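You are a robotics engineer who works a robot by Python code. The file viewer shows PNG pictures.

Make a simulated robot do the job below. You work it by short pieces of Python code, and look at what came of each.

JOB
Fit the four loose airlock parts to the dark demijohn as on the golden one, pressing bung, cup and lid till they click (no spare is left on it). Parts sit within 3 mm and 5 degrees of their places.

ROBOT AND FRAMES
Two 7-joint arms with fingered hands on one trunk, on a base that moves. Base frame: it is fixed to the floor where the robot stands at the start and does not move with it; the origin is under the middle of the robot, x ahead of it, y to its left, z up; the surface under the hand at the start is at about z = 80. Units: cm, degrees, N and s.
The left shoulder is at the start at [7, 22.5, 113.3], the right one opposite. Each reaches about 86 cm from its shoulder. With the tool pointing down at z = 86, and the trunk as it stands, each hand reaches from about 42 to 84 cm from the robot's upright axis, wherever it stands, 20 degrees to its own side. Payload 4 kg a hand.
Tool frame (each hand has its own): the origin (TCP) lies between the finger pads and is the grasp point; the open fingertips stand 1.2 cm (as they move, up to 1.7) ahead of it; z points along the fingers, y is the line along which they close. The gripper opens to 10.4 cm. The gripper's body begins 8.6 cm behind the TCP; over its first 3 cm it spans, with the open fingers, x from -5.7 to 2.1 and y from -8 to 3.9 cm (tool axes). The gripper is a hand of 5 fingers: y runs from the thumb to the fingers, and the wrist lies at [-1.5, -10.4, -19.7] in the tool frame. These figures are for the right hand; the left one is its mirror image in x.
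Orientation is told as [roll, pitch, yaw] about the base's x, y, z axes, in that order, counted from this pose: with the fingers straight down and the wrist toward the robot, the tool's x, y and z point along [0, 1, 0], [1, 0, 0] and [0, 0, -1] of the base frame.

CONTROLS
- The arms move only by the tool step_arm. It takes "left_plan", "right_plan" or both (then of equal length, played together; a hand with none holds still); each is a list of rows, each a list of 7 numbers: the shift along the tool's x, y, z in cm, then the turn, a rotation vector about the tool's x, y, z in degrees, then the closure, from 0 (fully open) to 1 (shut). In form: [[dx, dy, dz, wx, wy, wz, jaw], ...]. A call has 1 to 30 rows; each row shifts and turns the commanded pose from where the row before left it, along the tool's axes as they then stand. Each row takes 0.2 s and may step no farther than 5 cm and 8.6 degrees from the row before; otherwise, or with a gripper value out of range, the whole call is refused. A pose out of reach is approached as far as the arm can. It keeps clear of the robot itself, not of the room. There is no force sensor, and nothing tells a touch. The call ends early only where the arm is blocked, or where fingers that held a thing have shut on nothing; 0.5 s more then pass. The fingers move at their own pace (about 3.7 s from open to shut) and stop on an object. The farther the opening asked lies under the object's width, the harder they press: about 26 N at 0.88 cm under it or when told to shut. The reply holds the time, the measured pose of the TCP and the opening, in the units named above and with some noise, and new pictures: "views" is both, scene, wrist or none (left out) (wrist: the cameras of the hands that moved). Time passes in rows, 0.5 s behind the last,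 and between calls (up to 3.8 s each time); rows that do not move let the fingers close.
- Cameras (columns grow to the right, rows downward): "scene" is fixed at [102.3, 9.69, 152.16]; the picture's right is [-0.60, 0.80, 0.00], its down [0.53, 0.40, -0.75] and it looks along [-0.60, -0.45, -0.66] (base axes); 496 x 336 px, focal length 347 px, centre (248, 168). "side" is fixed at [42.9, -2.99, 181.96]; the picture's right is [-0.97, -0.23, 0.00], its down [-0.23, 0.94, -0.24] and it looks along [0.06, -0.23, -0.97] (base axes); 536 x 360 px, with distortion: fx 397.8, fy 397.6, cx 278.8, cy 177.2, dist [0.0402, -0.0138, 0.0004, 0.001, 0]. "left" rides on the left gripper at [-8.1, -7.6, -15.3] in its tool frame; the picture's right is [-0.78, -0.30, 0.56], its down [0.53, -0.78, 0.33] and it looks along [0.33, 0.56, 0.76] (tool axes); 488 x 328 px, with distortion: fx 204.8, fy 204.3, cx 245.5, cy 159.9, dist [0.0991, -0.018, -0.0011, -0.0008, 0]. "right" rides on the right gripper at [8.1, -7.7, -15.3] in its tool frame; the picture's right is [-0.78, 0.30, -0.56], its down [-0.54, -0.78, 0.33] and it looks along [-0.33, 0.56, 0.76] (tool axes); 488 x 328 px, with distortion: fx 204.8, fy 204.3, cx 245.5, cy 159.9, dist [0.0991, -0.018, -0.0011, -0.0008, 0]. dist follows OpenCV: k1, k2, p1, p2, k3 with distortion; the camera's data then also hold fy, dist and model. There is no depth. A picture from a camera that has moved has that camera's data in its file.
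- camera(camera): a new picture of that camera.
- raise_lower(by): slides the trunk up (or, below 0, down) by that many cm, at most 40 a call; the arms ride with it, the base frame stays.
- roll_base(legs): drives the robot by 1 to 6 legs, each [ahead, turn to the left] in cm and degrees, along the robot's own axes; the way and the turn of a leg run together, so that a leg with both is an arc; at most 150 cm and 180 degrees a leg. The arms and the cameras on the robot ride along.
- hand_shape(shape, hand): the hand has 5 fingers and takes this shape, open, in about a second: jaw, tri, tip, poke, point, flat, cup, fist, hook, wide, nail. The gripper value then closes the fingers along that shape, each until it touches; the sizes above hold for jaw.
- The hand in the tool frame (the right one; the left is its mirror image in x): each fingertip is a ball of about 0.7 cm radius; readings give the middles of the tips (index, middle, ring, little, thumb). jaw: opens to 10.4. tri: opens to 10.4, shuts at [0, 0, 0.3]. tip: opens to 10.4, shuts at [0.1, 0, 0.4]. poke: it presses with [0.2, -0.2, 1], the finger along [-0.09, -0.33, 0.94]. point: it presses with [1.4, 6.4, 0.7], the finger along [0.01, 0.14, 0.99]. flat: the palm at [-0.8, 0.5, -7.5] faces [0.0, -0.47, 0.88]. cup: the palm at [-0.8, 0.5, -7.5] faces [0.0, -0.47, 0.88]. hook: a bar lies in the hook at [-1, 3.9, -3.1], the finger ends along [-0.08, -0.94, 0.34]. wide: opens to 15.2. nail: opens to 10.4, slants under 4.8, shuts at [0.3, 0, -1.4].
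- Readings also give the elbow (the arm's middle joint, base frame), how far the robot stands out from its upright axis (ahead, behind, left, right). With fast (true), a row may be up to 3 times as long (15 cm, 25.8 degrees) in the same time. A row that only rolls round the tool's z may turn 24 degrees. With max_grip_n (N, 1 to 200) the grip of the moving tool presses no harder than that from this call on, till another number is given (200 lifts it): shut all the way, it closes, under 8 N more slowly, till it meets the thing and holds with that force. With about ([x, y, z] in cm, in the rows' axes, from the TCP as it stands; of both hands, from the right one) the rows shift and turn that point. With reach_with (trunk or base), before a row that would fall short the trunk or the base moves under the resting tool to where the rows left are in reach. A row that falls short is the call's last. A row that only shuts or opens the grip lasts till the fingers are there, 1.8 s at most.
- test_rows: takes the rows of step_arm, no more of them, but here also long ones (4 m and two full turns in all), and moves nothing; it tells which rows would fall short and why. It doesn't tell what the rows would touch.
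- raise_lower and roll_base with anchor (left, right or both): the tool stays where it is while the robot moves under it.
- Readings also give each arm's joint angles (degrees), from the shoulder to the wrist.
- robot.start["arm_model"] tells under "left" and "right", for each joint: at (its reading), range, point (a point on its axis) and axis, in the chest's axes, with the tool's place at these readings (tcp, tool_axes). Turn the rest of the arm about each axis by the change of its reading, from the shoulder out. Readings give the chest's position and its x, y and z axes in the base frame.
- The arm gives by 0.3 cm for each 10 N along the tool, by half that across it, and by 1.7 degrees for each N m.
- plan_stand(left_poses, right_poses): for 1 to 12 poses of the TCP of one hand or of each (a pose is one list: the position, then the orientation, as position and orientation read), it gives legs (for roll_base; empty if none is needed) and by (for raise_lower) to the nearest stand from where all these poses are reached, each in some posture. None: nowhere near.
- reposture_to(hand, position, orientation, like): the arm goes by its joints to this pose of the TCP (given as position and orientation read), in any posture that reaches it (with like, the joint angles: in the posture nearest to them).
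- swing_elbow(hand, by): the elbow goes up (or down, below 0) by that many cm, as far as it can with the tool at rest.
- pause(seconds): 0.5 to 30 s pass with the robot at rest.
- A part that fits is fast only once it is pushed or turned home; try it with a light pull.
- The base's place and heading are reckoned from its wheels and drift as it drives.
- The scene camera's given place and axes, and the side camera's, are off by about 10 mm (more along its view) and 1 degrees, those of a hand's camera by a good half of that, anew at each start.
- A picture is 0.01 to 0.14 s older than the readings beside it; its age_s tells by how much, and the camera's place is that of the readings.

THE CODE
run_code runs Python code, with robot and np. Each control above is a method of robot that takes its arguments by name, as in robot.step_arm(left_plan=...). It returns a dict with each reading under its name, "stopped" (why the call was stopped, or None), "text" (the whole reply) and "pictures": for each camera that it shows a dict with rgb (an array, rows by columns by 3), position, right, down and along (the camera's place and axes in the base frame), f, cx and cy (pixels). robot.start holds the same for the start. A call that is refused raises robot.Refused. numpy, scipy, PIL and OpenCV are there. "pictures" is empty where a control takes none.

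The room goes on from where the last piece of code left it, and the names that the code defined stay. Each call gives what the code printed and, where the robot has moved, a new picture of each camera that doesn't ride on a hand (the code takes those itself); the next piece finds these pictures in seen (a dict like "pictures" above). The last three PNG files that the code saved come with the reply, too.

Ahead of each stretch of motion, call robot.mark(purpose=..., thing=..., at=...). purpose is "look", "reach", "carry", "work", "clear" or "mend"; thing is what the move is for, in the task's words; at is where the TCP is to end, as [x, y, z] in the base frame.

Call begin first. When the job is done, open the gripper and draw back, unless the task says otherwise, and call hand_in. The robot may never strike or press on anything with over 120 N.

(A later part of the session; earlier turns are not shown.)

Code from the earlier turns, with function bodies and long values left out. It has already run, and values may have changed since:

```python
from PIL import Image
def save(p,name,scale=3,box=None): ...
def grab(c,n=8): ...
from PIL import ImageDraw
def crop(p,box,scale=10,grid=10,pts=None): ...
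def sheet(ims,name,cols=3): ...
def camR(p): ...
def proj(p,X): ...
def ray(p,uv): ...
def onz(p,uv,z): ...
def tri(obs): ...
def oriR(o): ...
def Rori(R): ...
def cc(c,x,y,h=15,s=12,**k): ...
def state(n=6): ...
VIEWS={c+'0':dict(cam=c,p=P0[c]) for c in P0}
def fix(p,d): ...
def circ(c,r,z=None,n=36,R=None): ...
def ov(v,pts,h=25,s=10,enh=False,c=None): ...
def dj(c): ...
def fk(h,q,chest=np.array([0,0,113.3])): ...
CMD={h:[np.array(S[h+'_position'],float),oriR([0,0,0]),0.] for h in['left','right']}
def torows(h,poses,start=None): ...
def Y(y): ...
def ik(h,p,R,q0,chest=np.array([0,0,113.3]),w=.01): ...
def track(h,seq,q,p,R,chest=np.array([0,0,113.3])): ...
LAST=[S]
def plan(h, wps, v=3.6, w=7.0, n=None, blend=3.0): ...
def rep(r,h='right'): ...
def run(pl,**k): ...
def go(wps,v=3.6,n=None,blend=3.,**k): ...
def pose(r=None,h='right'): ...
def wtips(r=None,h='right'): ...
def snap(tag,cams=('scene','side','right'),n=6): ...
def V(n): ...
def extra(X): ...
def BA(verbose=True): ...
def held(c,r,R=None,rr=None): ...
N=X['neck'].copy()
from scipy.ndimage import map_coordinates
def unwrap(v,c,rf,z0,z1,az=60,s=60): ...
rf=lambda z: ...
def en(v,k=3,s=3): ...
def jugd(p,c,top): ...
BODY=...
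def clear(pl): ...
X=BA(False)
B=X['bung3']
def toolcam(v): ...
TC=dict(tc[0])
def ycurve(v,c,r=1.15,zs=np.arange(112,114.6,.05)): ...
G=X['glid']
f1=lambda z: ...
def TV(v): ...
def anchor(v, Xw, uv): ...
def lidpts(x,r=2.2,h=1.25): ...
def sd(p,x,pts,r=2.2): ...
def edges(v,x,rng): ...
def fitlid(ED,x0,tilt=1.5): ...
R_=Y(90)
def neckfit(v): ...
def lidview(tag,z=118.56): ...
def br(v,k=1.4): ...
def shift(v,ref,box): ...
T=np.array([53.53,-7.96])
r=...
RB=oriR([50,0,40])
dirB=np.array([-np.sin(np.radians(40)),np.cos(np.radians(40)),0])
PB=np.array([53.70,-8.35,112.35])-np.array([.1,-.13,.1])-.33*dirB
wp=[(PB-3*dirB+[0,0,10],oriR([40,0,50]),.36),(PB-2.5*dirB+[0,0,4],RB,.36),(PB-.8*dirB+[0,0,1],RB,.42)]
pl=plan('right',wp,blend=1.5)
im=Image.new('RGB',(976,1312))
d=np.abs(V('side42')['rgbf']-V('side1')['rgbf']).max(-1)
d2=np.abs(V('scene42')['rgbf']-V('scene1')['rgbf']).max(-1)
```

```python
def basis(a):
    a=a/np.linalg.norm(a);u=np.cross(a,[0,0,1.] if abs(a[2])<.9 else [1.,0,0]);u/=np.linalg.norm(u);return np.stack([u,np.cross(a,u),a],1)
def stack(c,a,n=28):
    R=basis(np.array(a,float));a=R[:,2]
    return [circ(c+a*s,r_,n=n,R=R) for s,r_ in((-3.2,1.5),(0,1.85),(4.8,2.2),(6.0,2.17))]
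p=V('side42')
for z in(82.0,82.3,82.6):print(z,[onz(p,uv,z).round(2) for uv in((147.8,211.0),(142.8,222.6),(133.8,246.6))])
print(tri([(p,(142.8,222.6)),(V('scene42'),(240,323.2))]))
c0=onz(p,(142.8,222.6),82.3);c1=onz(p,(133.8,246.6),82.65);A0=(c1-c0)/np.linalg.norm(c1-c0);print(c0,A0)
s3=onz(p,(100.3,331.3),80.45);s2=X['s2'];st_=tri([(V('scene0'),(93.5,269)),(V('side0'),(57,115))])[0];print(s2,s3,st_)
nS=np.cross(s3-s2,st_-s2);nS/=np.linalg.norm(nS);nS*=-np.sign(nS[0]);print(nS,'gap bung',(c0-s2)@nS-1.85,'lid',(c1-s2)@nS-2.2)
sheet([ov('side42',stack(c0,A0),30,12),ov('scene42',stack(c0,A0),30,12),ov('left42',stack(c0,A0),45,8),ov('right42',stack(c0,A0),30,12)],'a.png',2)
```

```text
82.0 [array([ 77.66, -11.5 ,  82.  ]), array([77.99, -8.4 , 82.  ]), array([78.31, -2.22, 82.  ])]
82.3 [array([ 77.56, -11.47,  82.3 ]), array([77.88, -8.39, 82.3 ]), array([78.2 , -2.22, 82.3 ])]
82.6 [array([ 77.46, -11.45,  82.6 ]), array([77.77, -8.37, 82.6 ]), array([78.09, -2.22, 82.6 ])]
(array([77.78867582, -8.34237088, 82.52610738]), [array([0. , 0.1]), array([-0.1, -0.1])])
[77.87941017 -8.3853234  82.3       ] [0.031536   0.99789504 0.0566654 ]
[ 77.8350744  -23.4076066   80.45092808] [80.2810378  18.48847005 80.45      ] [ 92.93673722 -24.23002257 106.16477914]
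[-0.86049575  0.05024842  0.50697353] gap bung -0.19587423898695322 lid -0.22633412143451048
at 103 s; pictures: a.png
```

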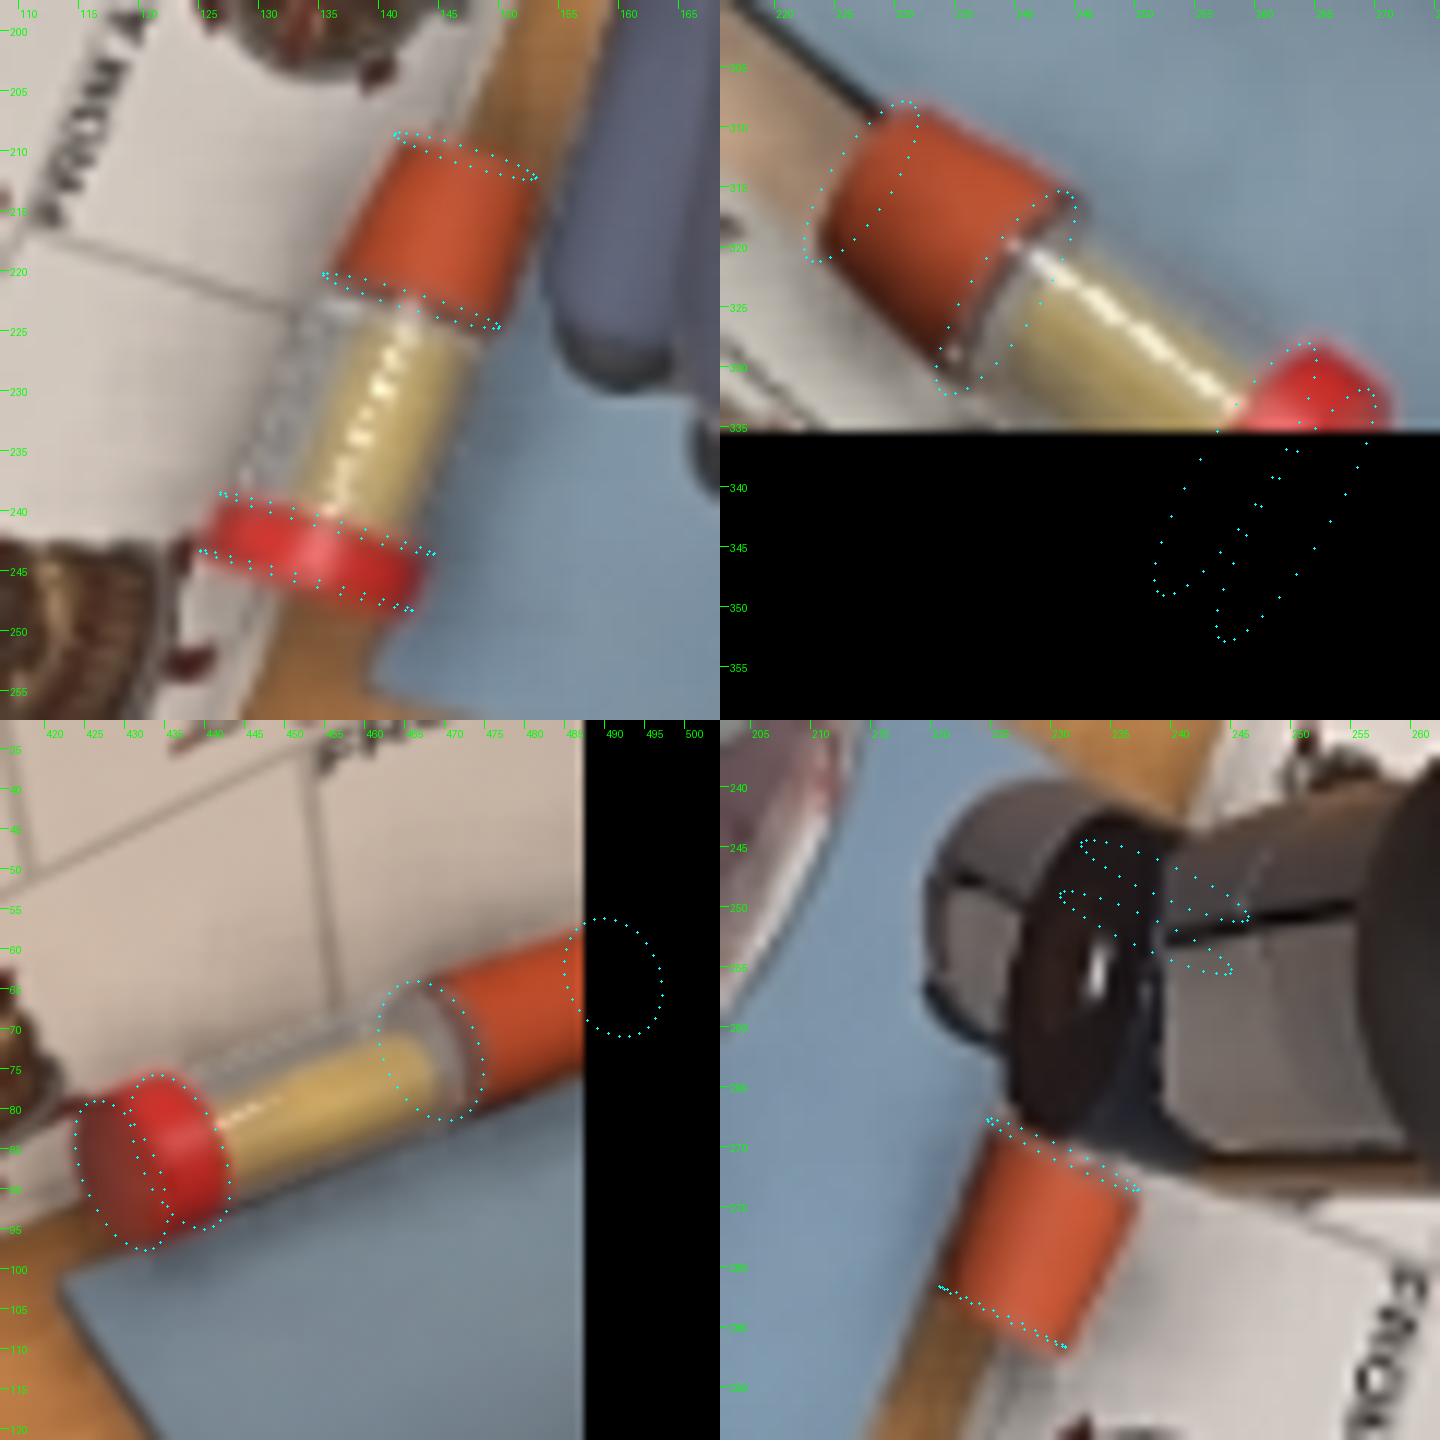

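```python
import matplotlib; matplotlib.use('Agg'); import matplotlib.pyplot as plt
def strip(v,c,a,s0=-4,s1=7,w=3.2,k=60):
    p=V(v) if isinstance(v,str) else v
    a=np.array(a,float);a/=np.linalg.norm(a);d=p['position']-c;u=np.cross(a,d);u/=np.linalg.norm(u)
    Sg,U=np.meshgrid(np.arange(s1,s0,-1/k),np.arange(-w,w,1/k),indexing='ij')
    uv=proj(p,(c+Sg[...,None]*a+U[...,None]*u).reshape(-1,3))
    im=np.stack([map_coordinates(p['rgbf'][...,j],[uv[:,1],uv[:,0]],order=3).reshape(U.shape) for j in range(3)],-1)
    I=Image.fromarray(np.clip(im*1.15,0,255).astype(np.uint8));dr=ImageDraw.Draw(I)
    for s in(-2,0,1.5,2.5,3.5,5.4):
        for x_ in(-2.2,-1.8,-1.15,0,1.15,1.8,2.2):
            X_,Y_=(x_+w)*k,(s1-s)*k;dr.line([(X_,Y_-4),(X_,Y_+4)],fill=(0,255,255))
    dr.text((2,2),str(v if isinstance(v,str) else '')+' right='+str(u.round(2)),fill=(0,255,0))
    return I
c0=np.array([77.8,-8.3,82.45])
sheet([strip(v,c0,A0,k=75) for v in('side42','scene42','left42')],'a.png',3)
```

```text
Traceback (most recent call last):
  File "code59", line 2, in <module>
    import matplotlib; matplotlib.use('Agg'); import matplotlib.pyplot as plt
    ^^^^^^^^^^^^^^^^^
ModuleNotFoundError: No module named 'matplotlib'
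at 103 s; pictures: none, as the robot has not moved
```

```python
def strip(v,c,a,s0=-4,s1=7,w=3.2,k=60):
    p=V(v) if isinstance(v,str) else v
    a=np.array(a,float);a/=np.linalg.norm(a);d=p['position']-c;u=np.cross(a,d);u/=np.linalg.norm(u)
    Sg,U=np.meshgrid(np.arange(s1,s0,-1/k),np.arange(-w,w,1/k),indexing='ij')
    uv=proj(p,(c+Sg[...,None]*a+U[...,None]*u).reshape(-1,3))
    im=np.stack([map_coordinates(p['rgbf'][...,j],[uv[:,1],uv[:,0]],order=3).reshape(U.shape) for j in range(3)],-1)
    I=Image.fromarray(np.clip(im*1.15,0,255).astype(np.uint8));dr=ImageDraw.Draw(I)
    for s in(-2,0,1.5,2.5,3.5,5.4):
        for x_ in(-2.2,-1.8,-1.15,0,1.15,1.8,2.2):
            X_,Y_=(x_+w)*k,(s1-s)*k;dr.line([(X_,Y_-4),(X_,Y_+4)],fill=(0,255,255))
    dr.text((2,2),str(v if isinstance(v,str) else '')+' right='+str(u.round(2)),fill=(0,255,0))
    return I
c0=np.array([77.8,-8.3,82.45])
sheet([strip(v,c0,A0,k=75) for v in('side42','scene42','left42')],'a.png',3)
```

```text
at 103 s; pictures: a.png
```

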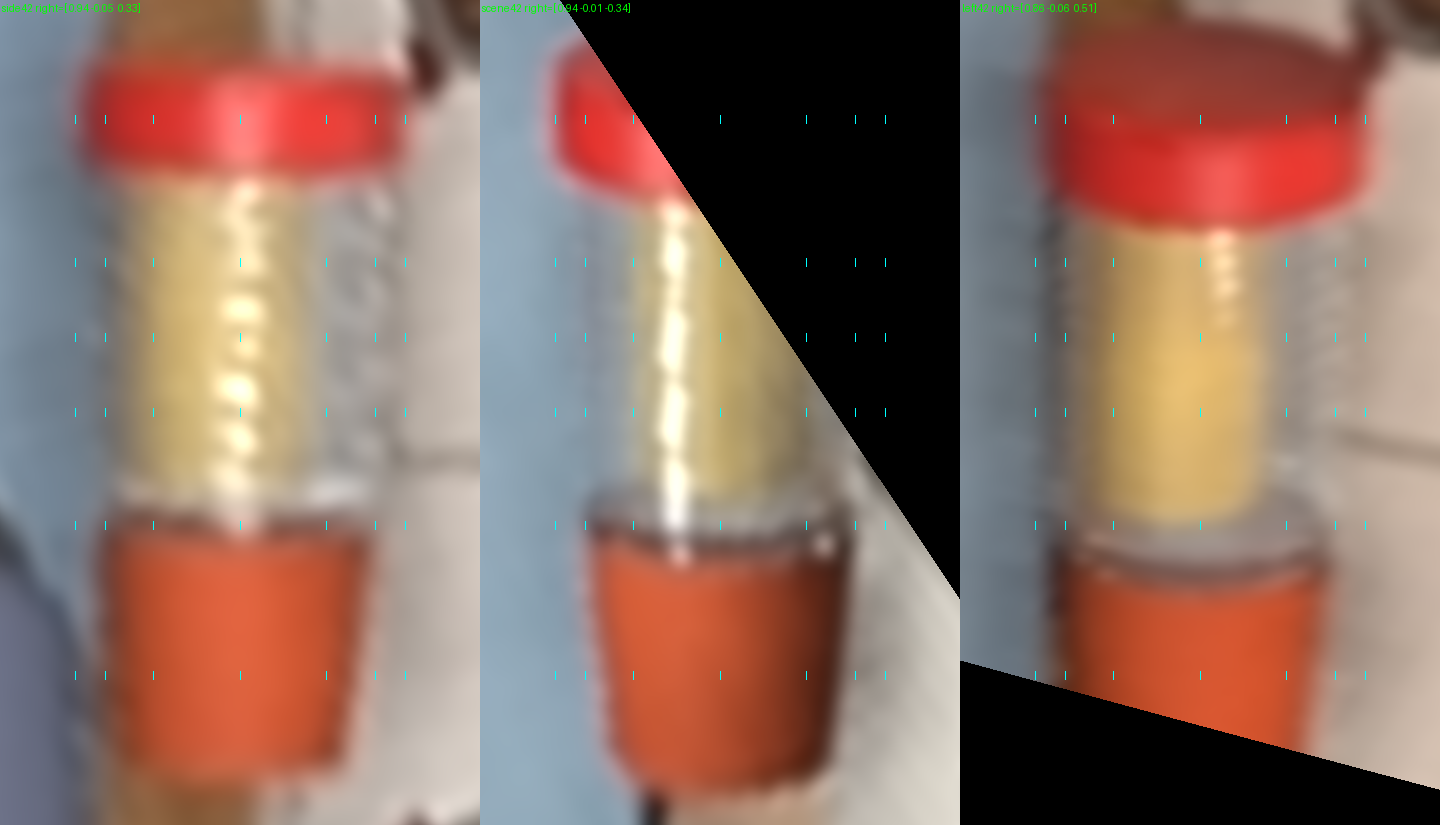

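```python
OFF=np.array([.11,0,.05])
mid=c0+1.45*A0;RE=oriR([-18,-3.3,88.2]);gE=mid-.35*RE[:,2]-OFF
def sheetclear(pl,body=BODY):
    print('sheet',[round(float(min((p+OFF+R@np.array(b)-s2)@nS for p,R,_ in pl)-rad),1) for b,rad in body])
def clear(pl,body=BODY,top=111):
    for nm,c,t in(('dark',N,top),('gold',G,118.6)):
        print(nm,[round(float(min(jugd(p+OFF+R@np.array(b),c,t+.01) for p,R,_ in pl)-rad),1) for b,rad in body])
wp=[((68,-7,116),oriR([-8,-2,89]),.1),(gE-4.2*RE[:,2]+[.5,0,14],RE,0),(gE-4.2*RE[:,2]+[.5,0,2],RE,0),(gE-4.2*RE[:,2]+[.4,0,0],RE,0)]
pl=plan('right',wp,blend=2);full=pl+[(gE,RE,0)];print(len(pl),gE);clear(full);sheetclear(full)
tx=robot.test_rows(right_plan=torows('right',full))['text'];print(tx)
track('right',wp,np.array(LAST[-1]['right_joint angles']),*CMD['right'][:2],np.array([8,0,113.3]))
# later poses
a1=np.array([np.cos(np.radians(78)),np.sin(np.radians(78)),0]);m1=np.array([72.9,-18.2,83.0])
print('place');P_=[(m1,oriR([-5,-3.3,78]),0)];clear(P_);sheetclear(P_)
print('regrip');P_=[(m1-1.9*a1+[0,0,z],oriR([3.3,0,-12]),0) for z in(0,5,10,15,20,25)];clear(P_);sheetclear(P_)
```

```text
16 [77.62702275 -6.8688068  82.81448265]
dark [1.9, 9.8, 9.2, 11.1, 15.6, 10.4, 11.1, 11.2, 9.0, 8.5]
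gold [14.0, 11.4, 15.9, 21.7, 27.4, 25.2, 20.0, 28.4, 29.0, 22.7]
sheet [17.2, 11.5, 7.7, 3.7, 2.4, 5.8, 4.4, 2.8, 1.1, 0.8]
every row is in reach
right fingertips at the last pose, as now bent (base frame): [[77.2, -2.9, 82.3], [78.8, -3.0, 83.0], [78.4, -8.0, 88.8], [79.3, -8.2, 89.7], [77.8, -11.0, 82.2]]
[ 68.  -7. 116.] [-8. -2. 89.] e0.00 [103.  25. -69.  65. 113. -85. -45.] elb [ 45. -35. 121.] wr [ 67. -18. 135.]
[ 76.82256934  -7.05786212 100.80229651] [-18.  -3.  88.] e0.00 [ 88.  24. -73.  61. 104. -66. -61.] elb [ 46. -34. 113.] wr [ 72. -18. 119.]
[76.82256934 -7.05786212 88.80229651] [-18.  -3.  88.] e0.00 [ 77.  24. -75.  61. 101. -57. -67.] elb [ 45. -34. 107.] wr [ 72. -18. 107.]
[76.72256934 -7.05786212 86.80229651] [-18.  -3.  88.] e0.00 [ 75.  24. -75.  60. 101. -55. -68.] elb [ 45. -34. 106.] wr [ 72. -18. 105.]
place
dark [8.1, 15.3, 12.8, 12.2, 15.4, 10.1, 12.6, 10.8, 12.1, 13.7]
gold [4.9, 0.3, 4.7, 10.3, 15.8, 14.0, 8.6, 16.9, 17.3, 10.8]
sheet [20.7, 13.3, 9.7, 5.7, 4.1, 7.8, 7.6, 5.3, 4.3, 4.9]
regrip
dark [2.3, 3.3, 6.1, 11.0, 16.3, 13.7, 8.5, 16.1, 16.3, 10.1]
gold [18.7, 8.5, 7.2, 6.5, 7.4, 10.6, 10.6, 12.0, 12.9, 12.0]
sheet [18.4, 21.3, 14.8, 8.3, 6.3, 6.0, 10.5, 2.3, 2.1, 7.7]
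at 103 s; pictures: scene, side
```

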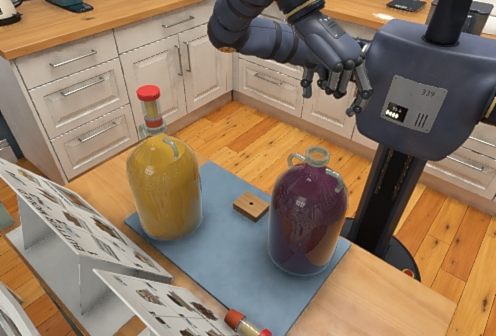

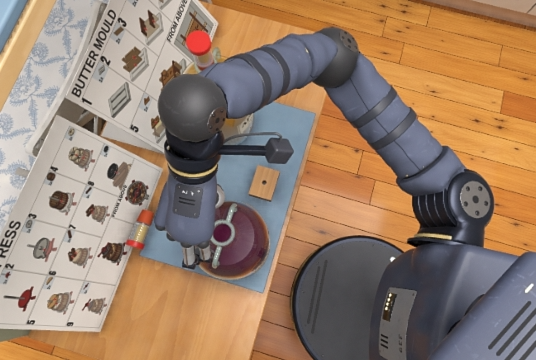

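```python
robot.mark(purpose='mend',thing='airlock',at=list(gE))
r=run({'right':pl});print(r['right_fingertips'])
snap('43',n=8);VIEWS['right43']['p']['position']+=OFF
save(V('right43'),'a.png',2)
sheet([ov('right43',stack(c0,A0),55,8),ov('side43',stack(c0,A0)+[wtips()[[0,1,4]]+OFF],40,11)],'b.png',2)
```

```text
t 106.7 stop None right [77.04, -7.32, 86.63] [-17.8, -3.4, 88.5] w 10.22 err [ 0.32 -0.26 -0.17] q [74.8, 23.9, -75.0, 59.2, 102.0, -55.5, -69.6] elb [45.31, -34.31, 105.27]
[[0.85, 5.43, 0.42], [-0.77, 5.77, 0.41], [-2.47, -0.7, -5.59], [-3.63, -0.83, -6.16], [0.02, -5.88, 0.21]]
at 107 s; pictures: scene, side, a.png, b.png
```

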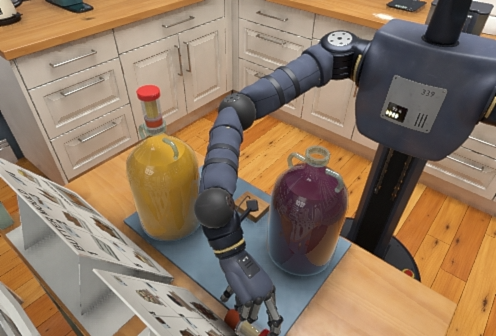

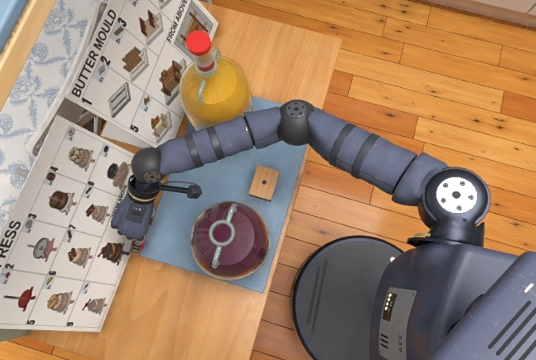

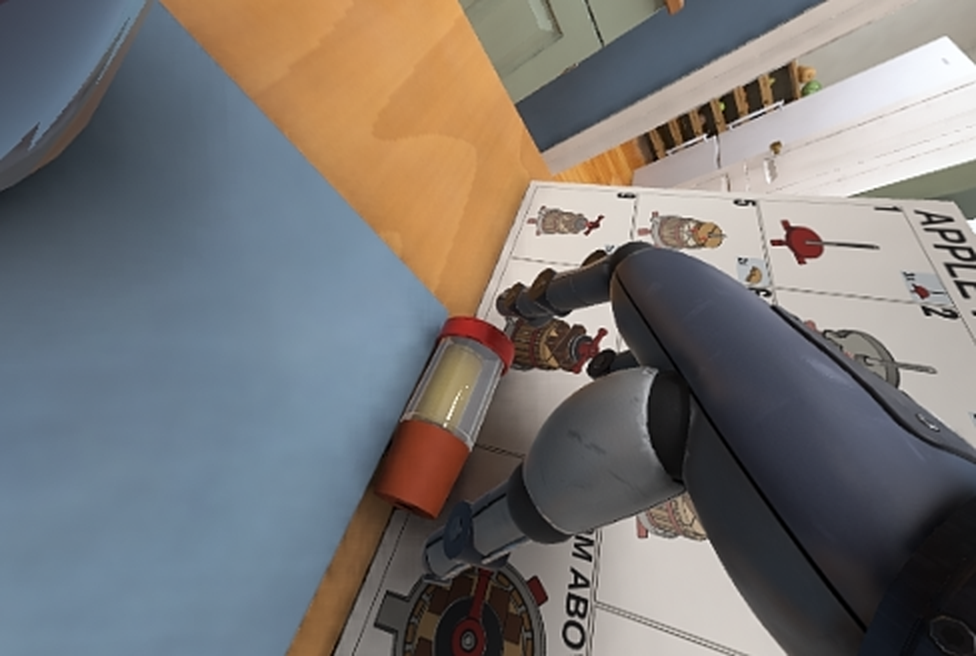

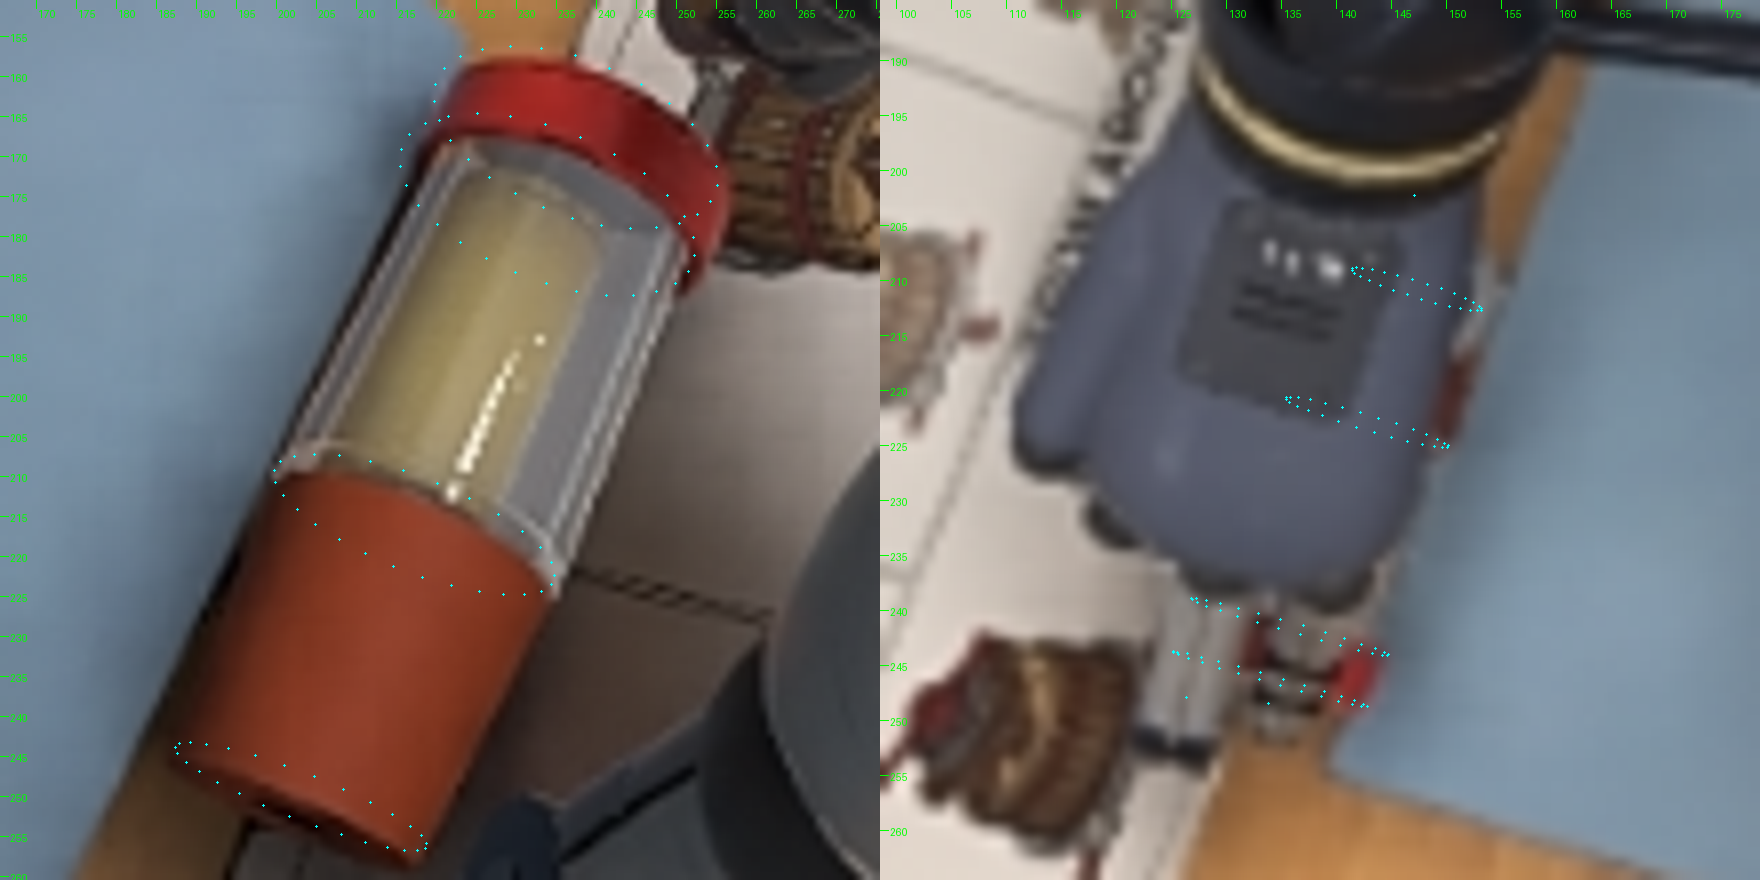

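```python
p_,R_=pose()
mt=R_.T@(mid-OFF-p_);uv=proj(TC,mt)[0];uvw=proj(V('right43'),mid)[0]+[.8,1.6]
mt2=onz(TC,uvw,mt[2]);print(mt,mt2,R_.T@A0)
gE=CMD['right'][0]+RE@(mt2-np.array([0,-.2,.35]));print(gE)
robot.mark(purpose='mend',thing='airlock',at=list(gE))
pl=[(gE-RE[:,2]*d,RE,0) for d in(3.4,2.7,2.0,1.3,.6,0)]
r=run({'right':pl});print(r['right_fingertips'])
snap('44',n=6)
at=RE.T@A0
sheet([ov(TV('right44'),stack(np.array([0,-.2,.35])-1.45*at,at)+[np.array(r['right_fingertips'])[[0,1,4]]],85,6)],'b.png',1)
```

```text
[0.62397759 0.23815307 4.1785821 ] [0.23980606 0.2630937  4.1785821 ] [-0.00433626  0.9999819   0.00416974]
[77.69836566 -6.41200037 83.1198126 ]
t 108.4 stop None right [77.88, -6.5, 83.08] [-17.9, -3.3, 88.6] w 10.24 err [ 0.18 -0.09 -0.04] q [72.0, 20.2, -74.1, 53.0, 101.7, -54.1, -74.2] elb [45.26, -32.34, 104.04]
[[0.88, 5.6, 0.38], [-0.77, 5.77, 0.41], [-2.47, -0.7, -5.59], [-3.63, -0.83, -6.16], [-0.04, -6.17, 0.15]]
at 108 s; pictures: scene, side, b.png
```

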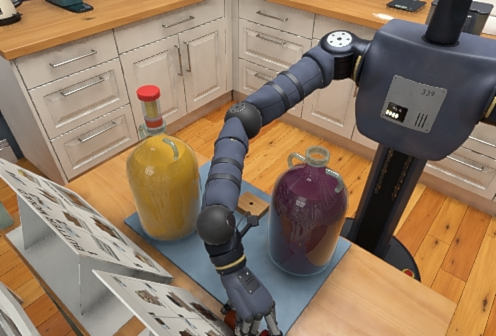

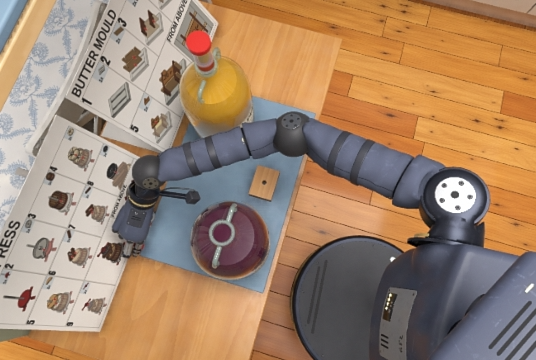

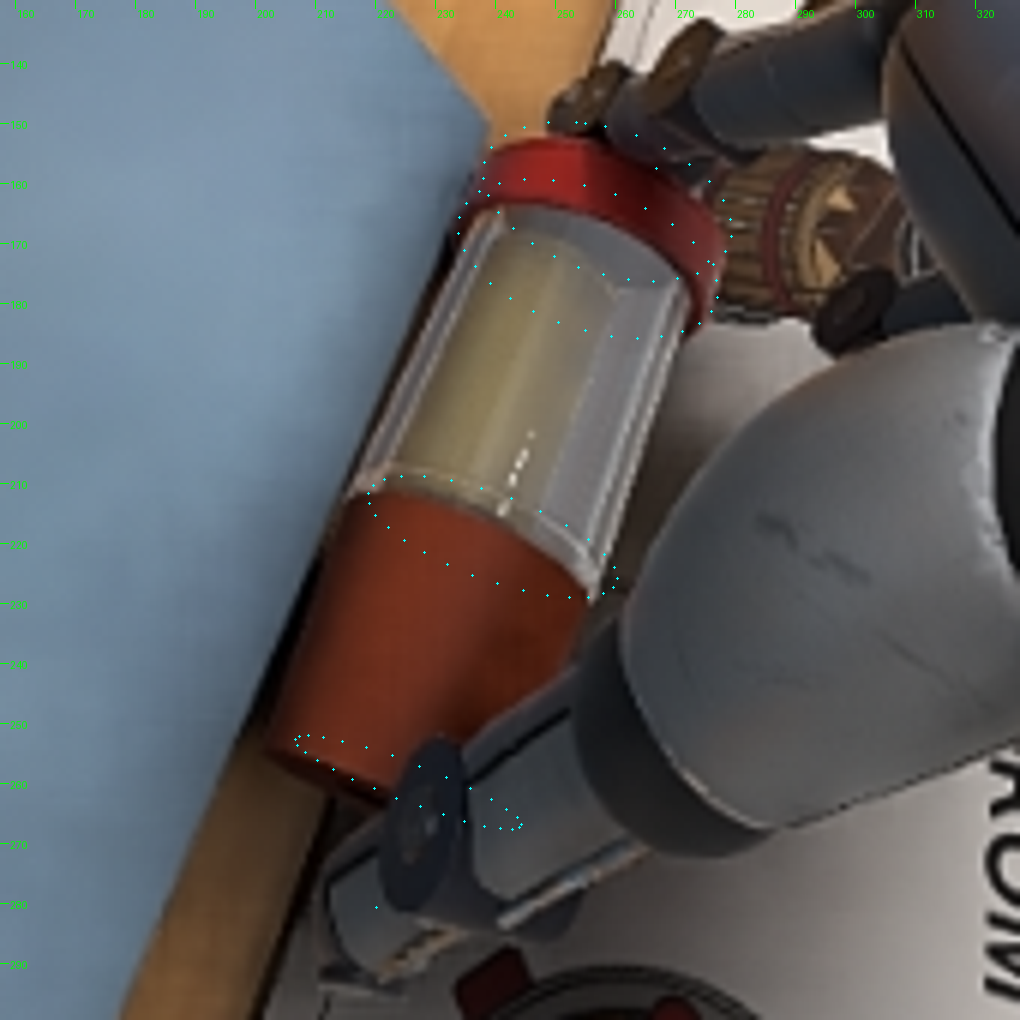

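```python
g2=gE+RE@np.array([.05,-.3,0.05])
robot.mark(purpose='mend',thing='airlock',at=list(g2))
r=run({'right':[(g2,RE,.06),(g2,RE,.25),(g2,RE,.25)]},max_grip_n=12);print(r['right_fingertips'])
snap('45',n=4)
ok=8.0<r['right_width']<10.1
if ok:
    r=run({'right':[(g2+np.array([-.3,0,1])*d,RE,.25) for d in(.3,.7,1.1,1.4)]});print(r['right_fingertips'])
snap('46',n=6)
sheet([ov(TV('right'+t),stack(np.array([0,-.2,.35])-1.45*at,at)+[np.array(r['right_fingertips'])[[0,1,4]]],85,5) for t in('45','46')],'b.png',2)
```

```text
t 113.9 stop None right [77.81, -6.81, 83.01] [-17.9, -3.3, 88.6] w 9.28 err [ 0.15 -0.1  -0.03] q [71.7, 20.5, -74.0, 53.1, 101.8, -54.2, -74.5] elb [45.52, -32.62, 103.62]
[[0.84, 5.32, 0.41], [-0.89, 5.0, 0.48], [-2.71, -0.45, -6.56], [-3.68, -0.43, -7.11], [-0.15, -5.59, 0.26]]
t 121.5 stop None right [77.44, -6.9, 84.3] [-17.8, -3.3, 88.6] w 9.34 err [ 0.2  -0.19 -0.14] q [72.6, 21.9, -73.9, 56.1, 101.0, -54.7, -72.0] elb [45.43, -33.07, 104.53]
[[0.84, 5.32, 0.41], [-0.89, 5.0, 0.48], [-2.71, -0.45, -6.56], [-3.68, -0.43, -7.11], [-0.09, -5.6, 0.43]]
at 131 s; pictures: scene, side, b.png
```

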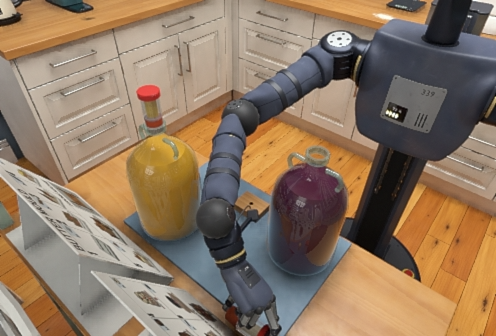

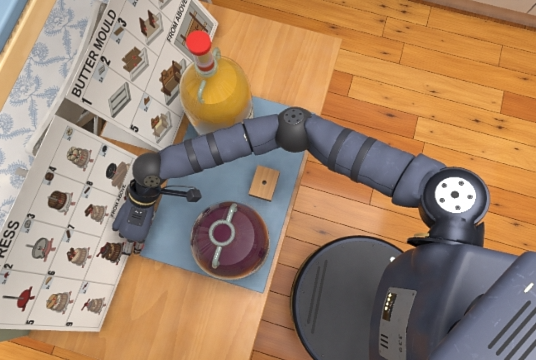

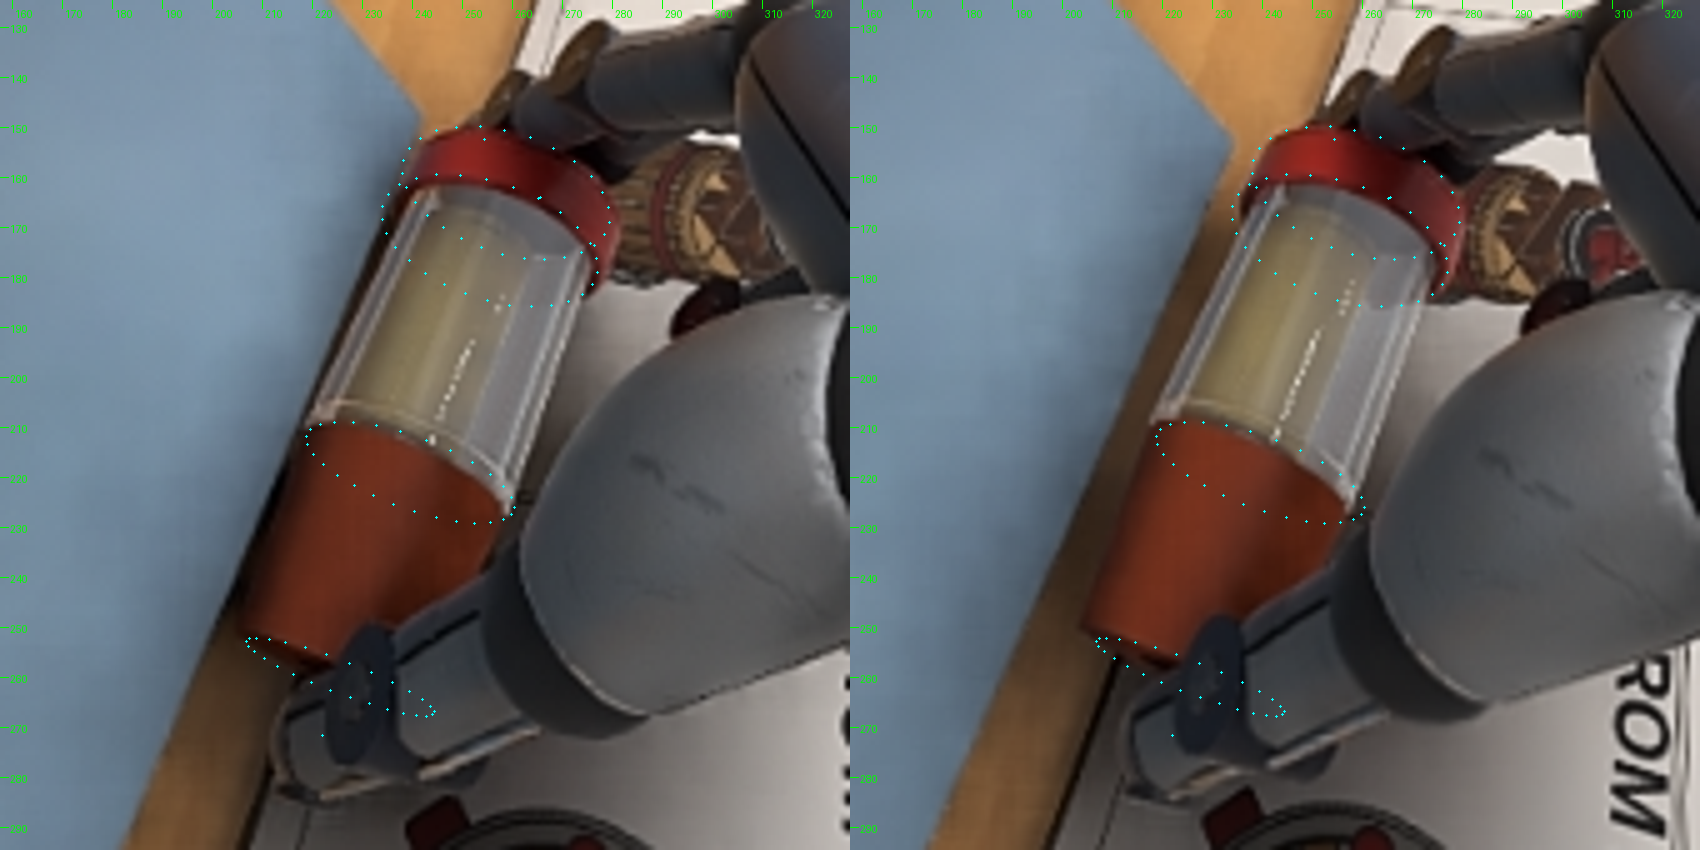

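```python
def jugd(p,c,top):
    d=p[:2]-c[:2];rr=np.linalg.norm(d);zs=np.arange(81,top,.25)
    R=np.interp(zs,[81,98,101,104,106,108,111,max(top,111.1)],[8.2,8.2,7.7,6.0,4.2,2.4,2.3,2.2])
    b=np.min(np.hypot(np.maximum(rr-R,0),p[2]-zs))
    hd=min(np.linalg.norm(p-np.array([c[0]+.06*s*r_,c[1]+s*r_,z]))-.5 for s in(-1,1) for r_,z in((3,108.3),(4.5,108.2),(5.5,107.5),(5.8,106.3),(5.5,105)))
    return min(b,hd)
def mclear(p,R):
    return min(min(jugd(p+R@np.array(b),N,111),jugd(p+R@np.array(b),G,118.6),(p+R@np.array(b)-s2)@nS+1)-rad for b,rad in BODY)
res=[]
for x_ in(72.5,73):
  for y_ in np.arange(-20,-13,1.):
    for az in(72,76,80,84):
        a1=np.array([np.cos(np.radians(az)),np.sin(np.radians(az)),0]);m1=np.array([x_,y_,83.3])
        c1_=mclear(m1,oriR([2,-3.5,az]));c2_=mclear(m1-1.95*a1,oriR([2,0,az-90]));res.append((min(c1_,c2_),x_,y_,az,c1_,c2_))
print(np.array(sorted(res)[::-1][:6]).round(1))
```

```text
[[  2.   73.  -17.   80.    2.3   2. ]
 [  1.9  73.  -17.   76.    1.9   1.9]
 [  1.8  73.  -16.   80.    3.1   1.8]
 [  1.7  73.  -18.   84.    2.    1.7]
 [  1.6  72.5 -17.   76.    1.6   1.6]
 [  1.5  73.  -17.   84.    2.8   1.5]]
at 131 s; pictures: none, as the robot has not moved
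```

```python
RP=oriR([2,-3.4,79]);gP=np.array([72.75,-16.9,83.33])
robot.mark(purpose='mend',thing='airlock',at=list(gP))
r=go([(gP+[0,0,1.3],RP,.25),(gP,RP,.25)],v=1.6,blend=.5);print(r['right_fingertips'])
snap('47',n=3)
sheet([ov(TV('right'+t),stack(np.array([0,-.2,.35])-1.45*at,at),85,5) for t in('46','47')],'b.png',2)
```

```text
t 133.6 stop None right [73.03, -16.29, 84.32] [0.8, -3.3, 79.8] w 9.33 err [0.28 0.61 0.99] q [72.8, 30.5, -73.7, 53.0, 111.2, -68.8, -66.9] elb [43.27, -37.55, 105.31]
[[0.84, 5.32, 0.41], [-0.89, 5.0, 0.48], [-2.71, -0.45, -6.56], [-3.68, -0.43, -7.11], [-0.09, -5.6, 0.43]]
at 138 s; pictures: scene, side, b.png
```

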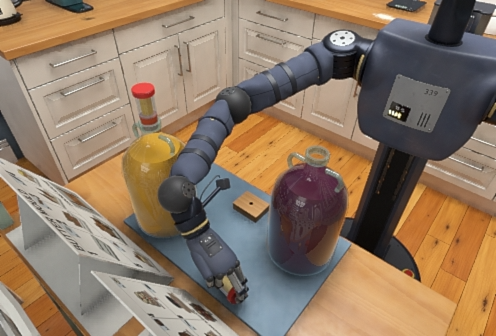

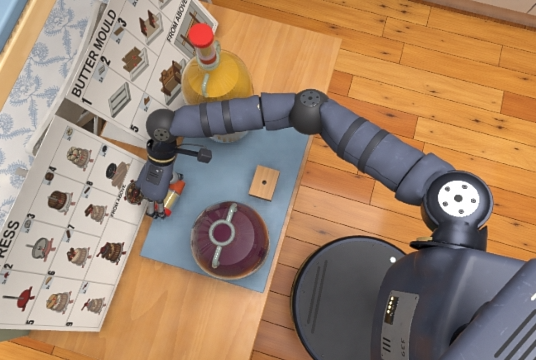

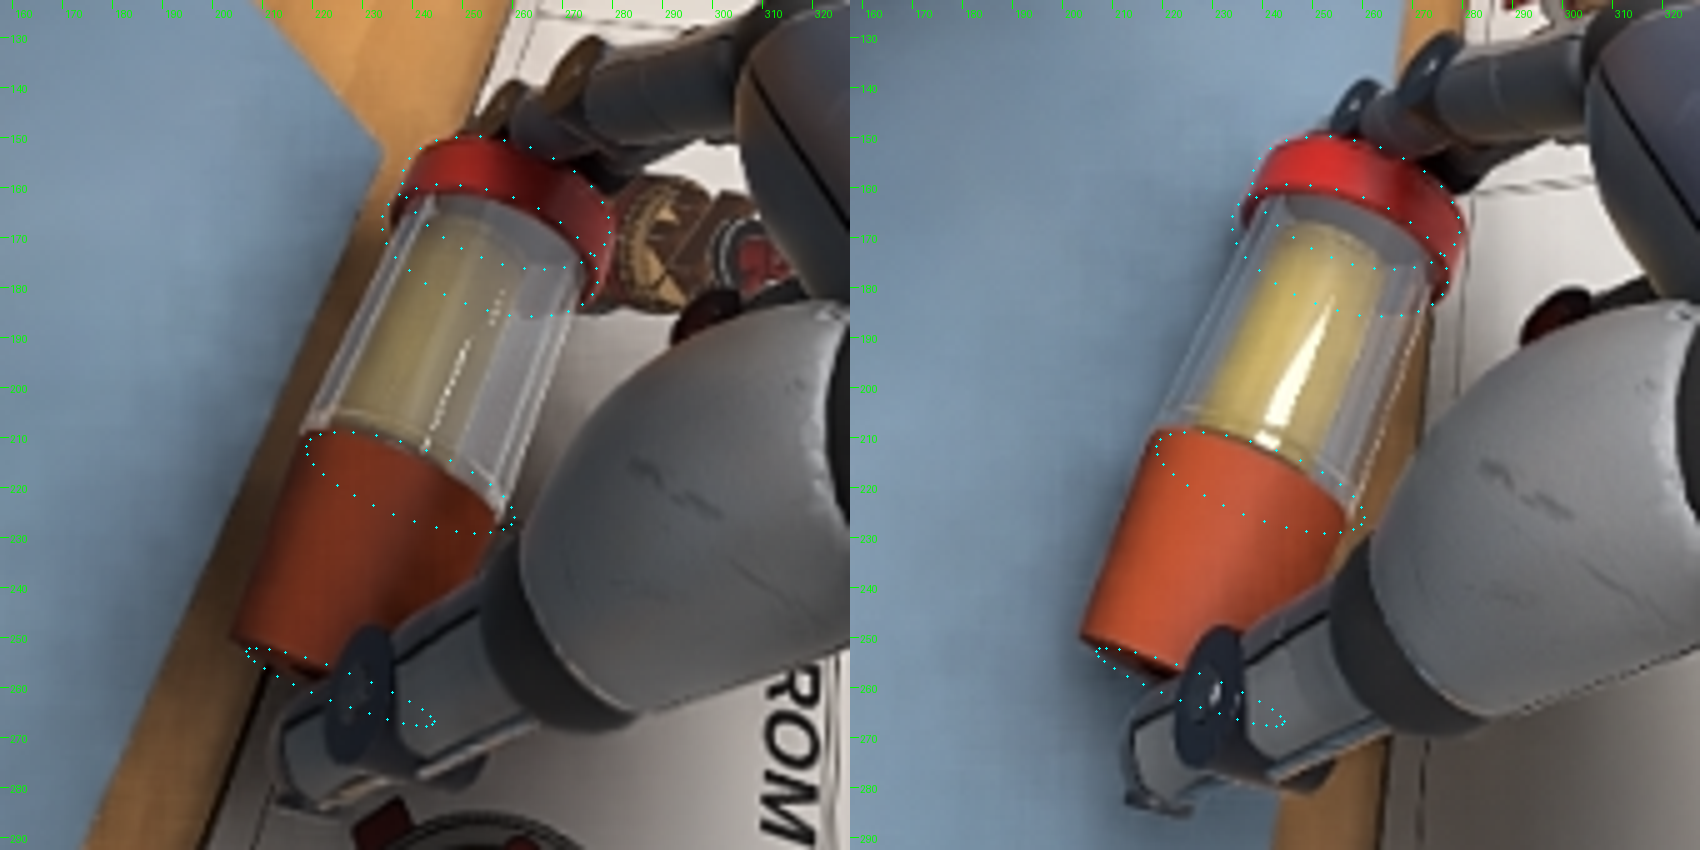

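```python
g3=gP+[.6,5.0,1.6]
robot.mark(purpose='mend',thing='golden demijohn',at=list(g3))
pl=[(gP+np.array(d),RP,.25) for d in((0,.2,.3),(0,.4,.6),(0,.6,.9),(0,.8,1.1),(0,1.0,1.25),(0,1.25,1.4),(0,1.5,1.5),(.1,1.9,1.6),(.2,2.5,1.6),(.35,3.4,1.6),(.5,4.3,1.6),(.6,5,1.6))]
r=run({'right':pl});print(r['right_fingertips'])
snap('48',n=3)
gp=[circ(G,2.17),circ(G,1.8,B[2]),circ(G,8.2,90,60),circ(G,7.6,81,60)]
sheet([ov('scene47',gp,85,4),ov('scene48',gp,85,4),ov('side47',gp,68,5),ov('side48',gp,68,5)],'b.png',2)
print(shift('side48','side1',(183,28,213,56)),shift('scene48','scene1',(133,82,162,104)))
```

```text
t 141.8 stop None right [73.7, -11.95, 84.91] [1.7, -3.3, 79.4] w 9.44 err [ 0.35 -0.05 -0.02] q [74.0, 25.7, -73.8, 52.9, 108.6, -67.6, -61.3] elb [44.69, -34.94, 105.52]
[[0.84, 5.32, 0.41], [-0.89, 5.0, 0.48], [-2.71, -0.45, -6.56], [-3.68, -0.43, -7.11], [-0.09, -5.6, 0.43]]
[ 2.37 -7.22] [-5.34 -2.49]
at 146 s; pictures: scene, side, b.png
```

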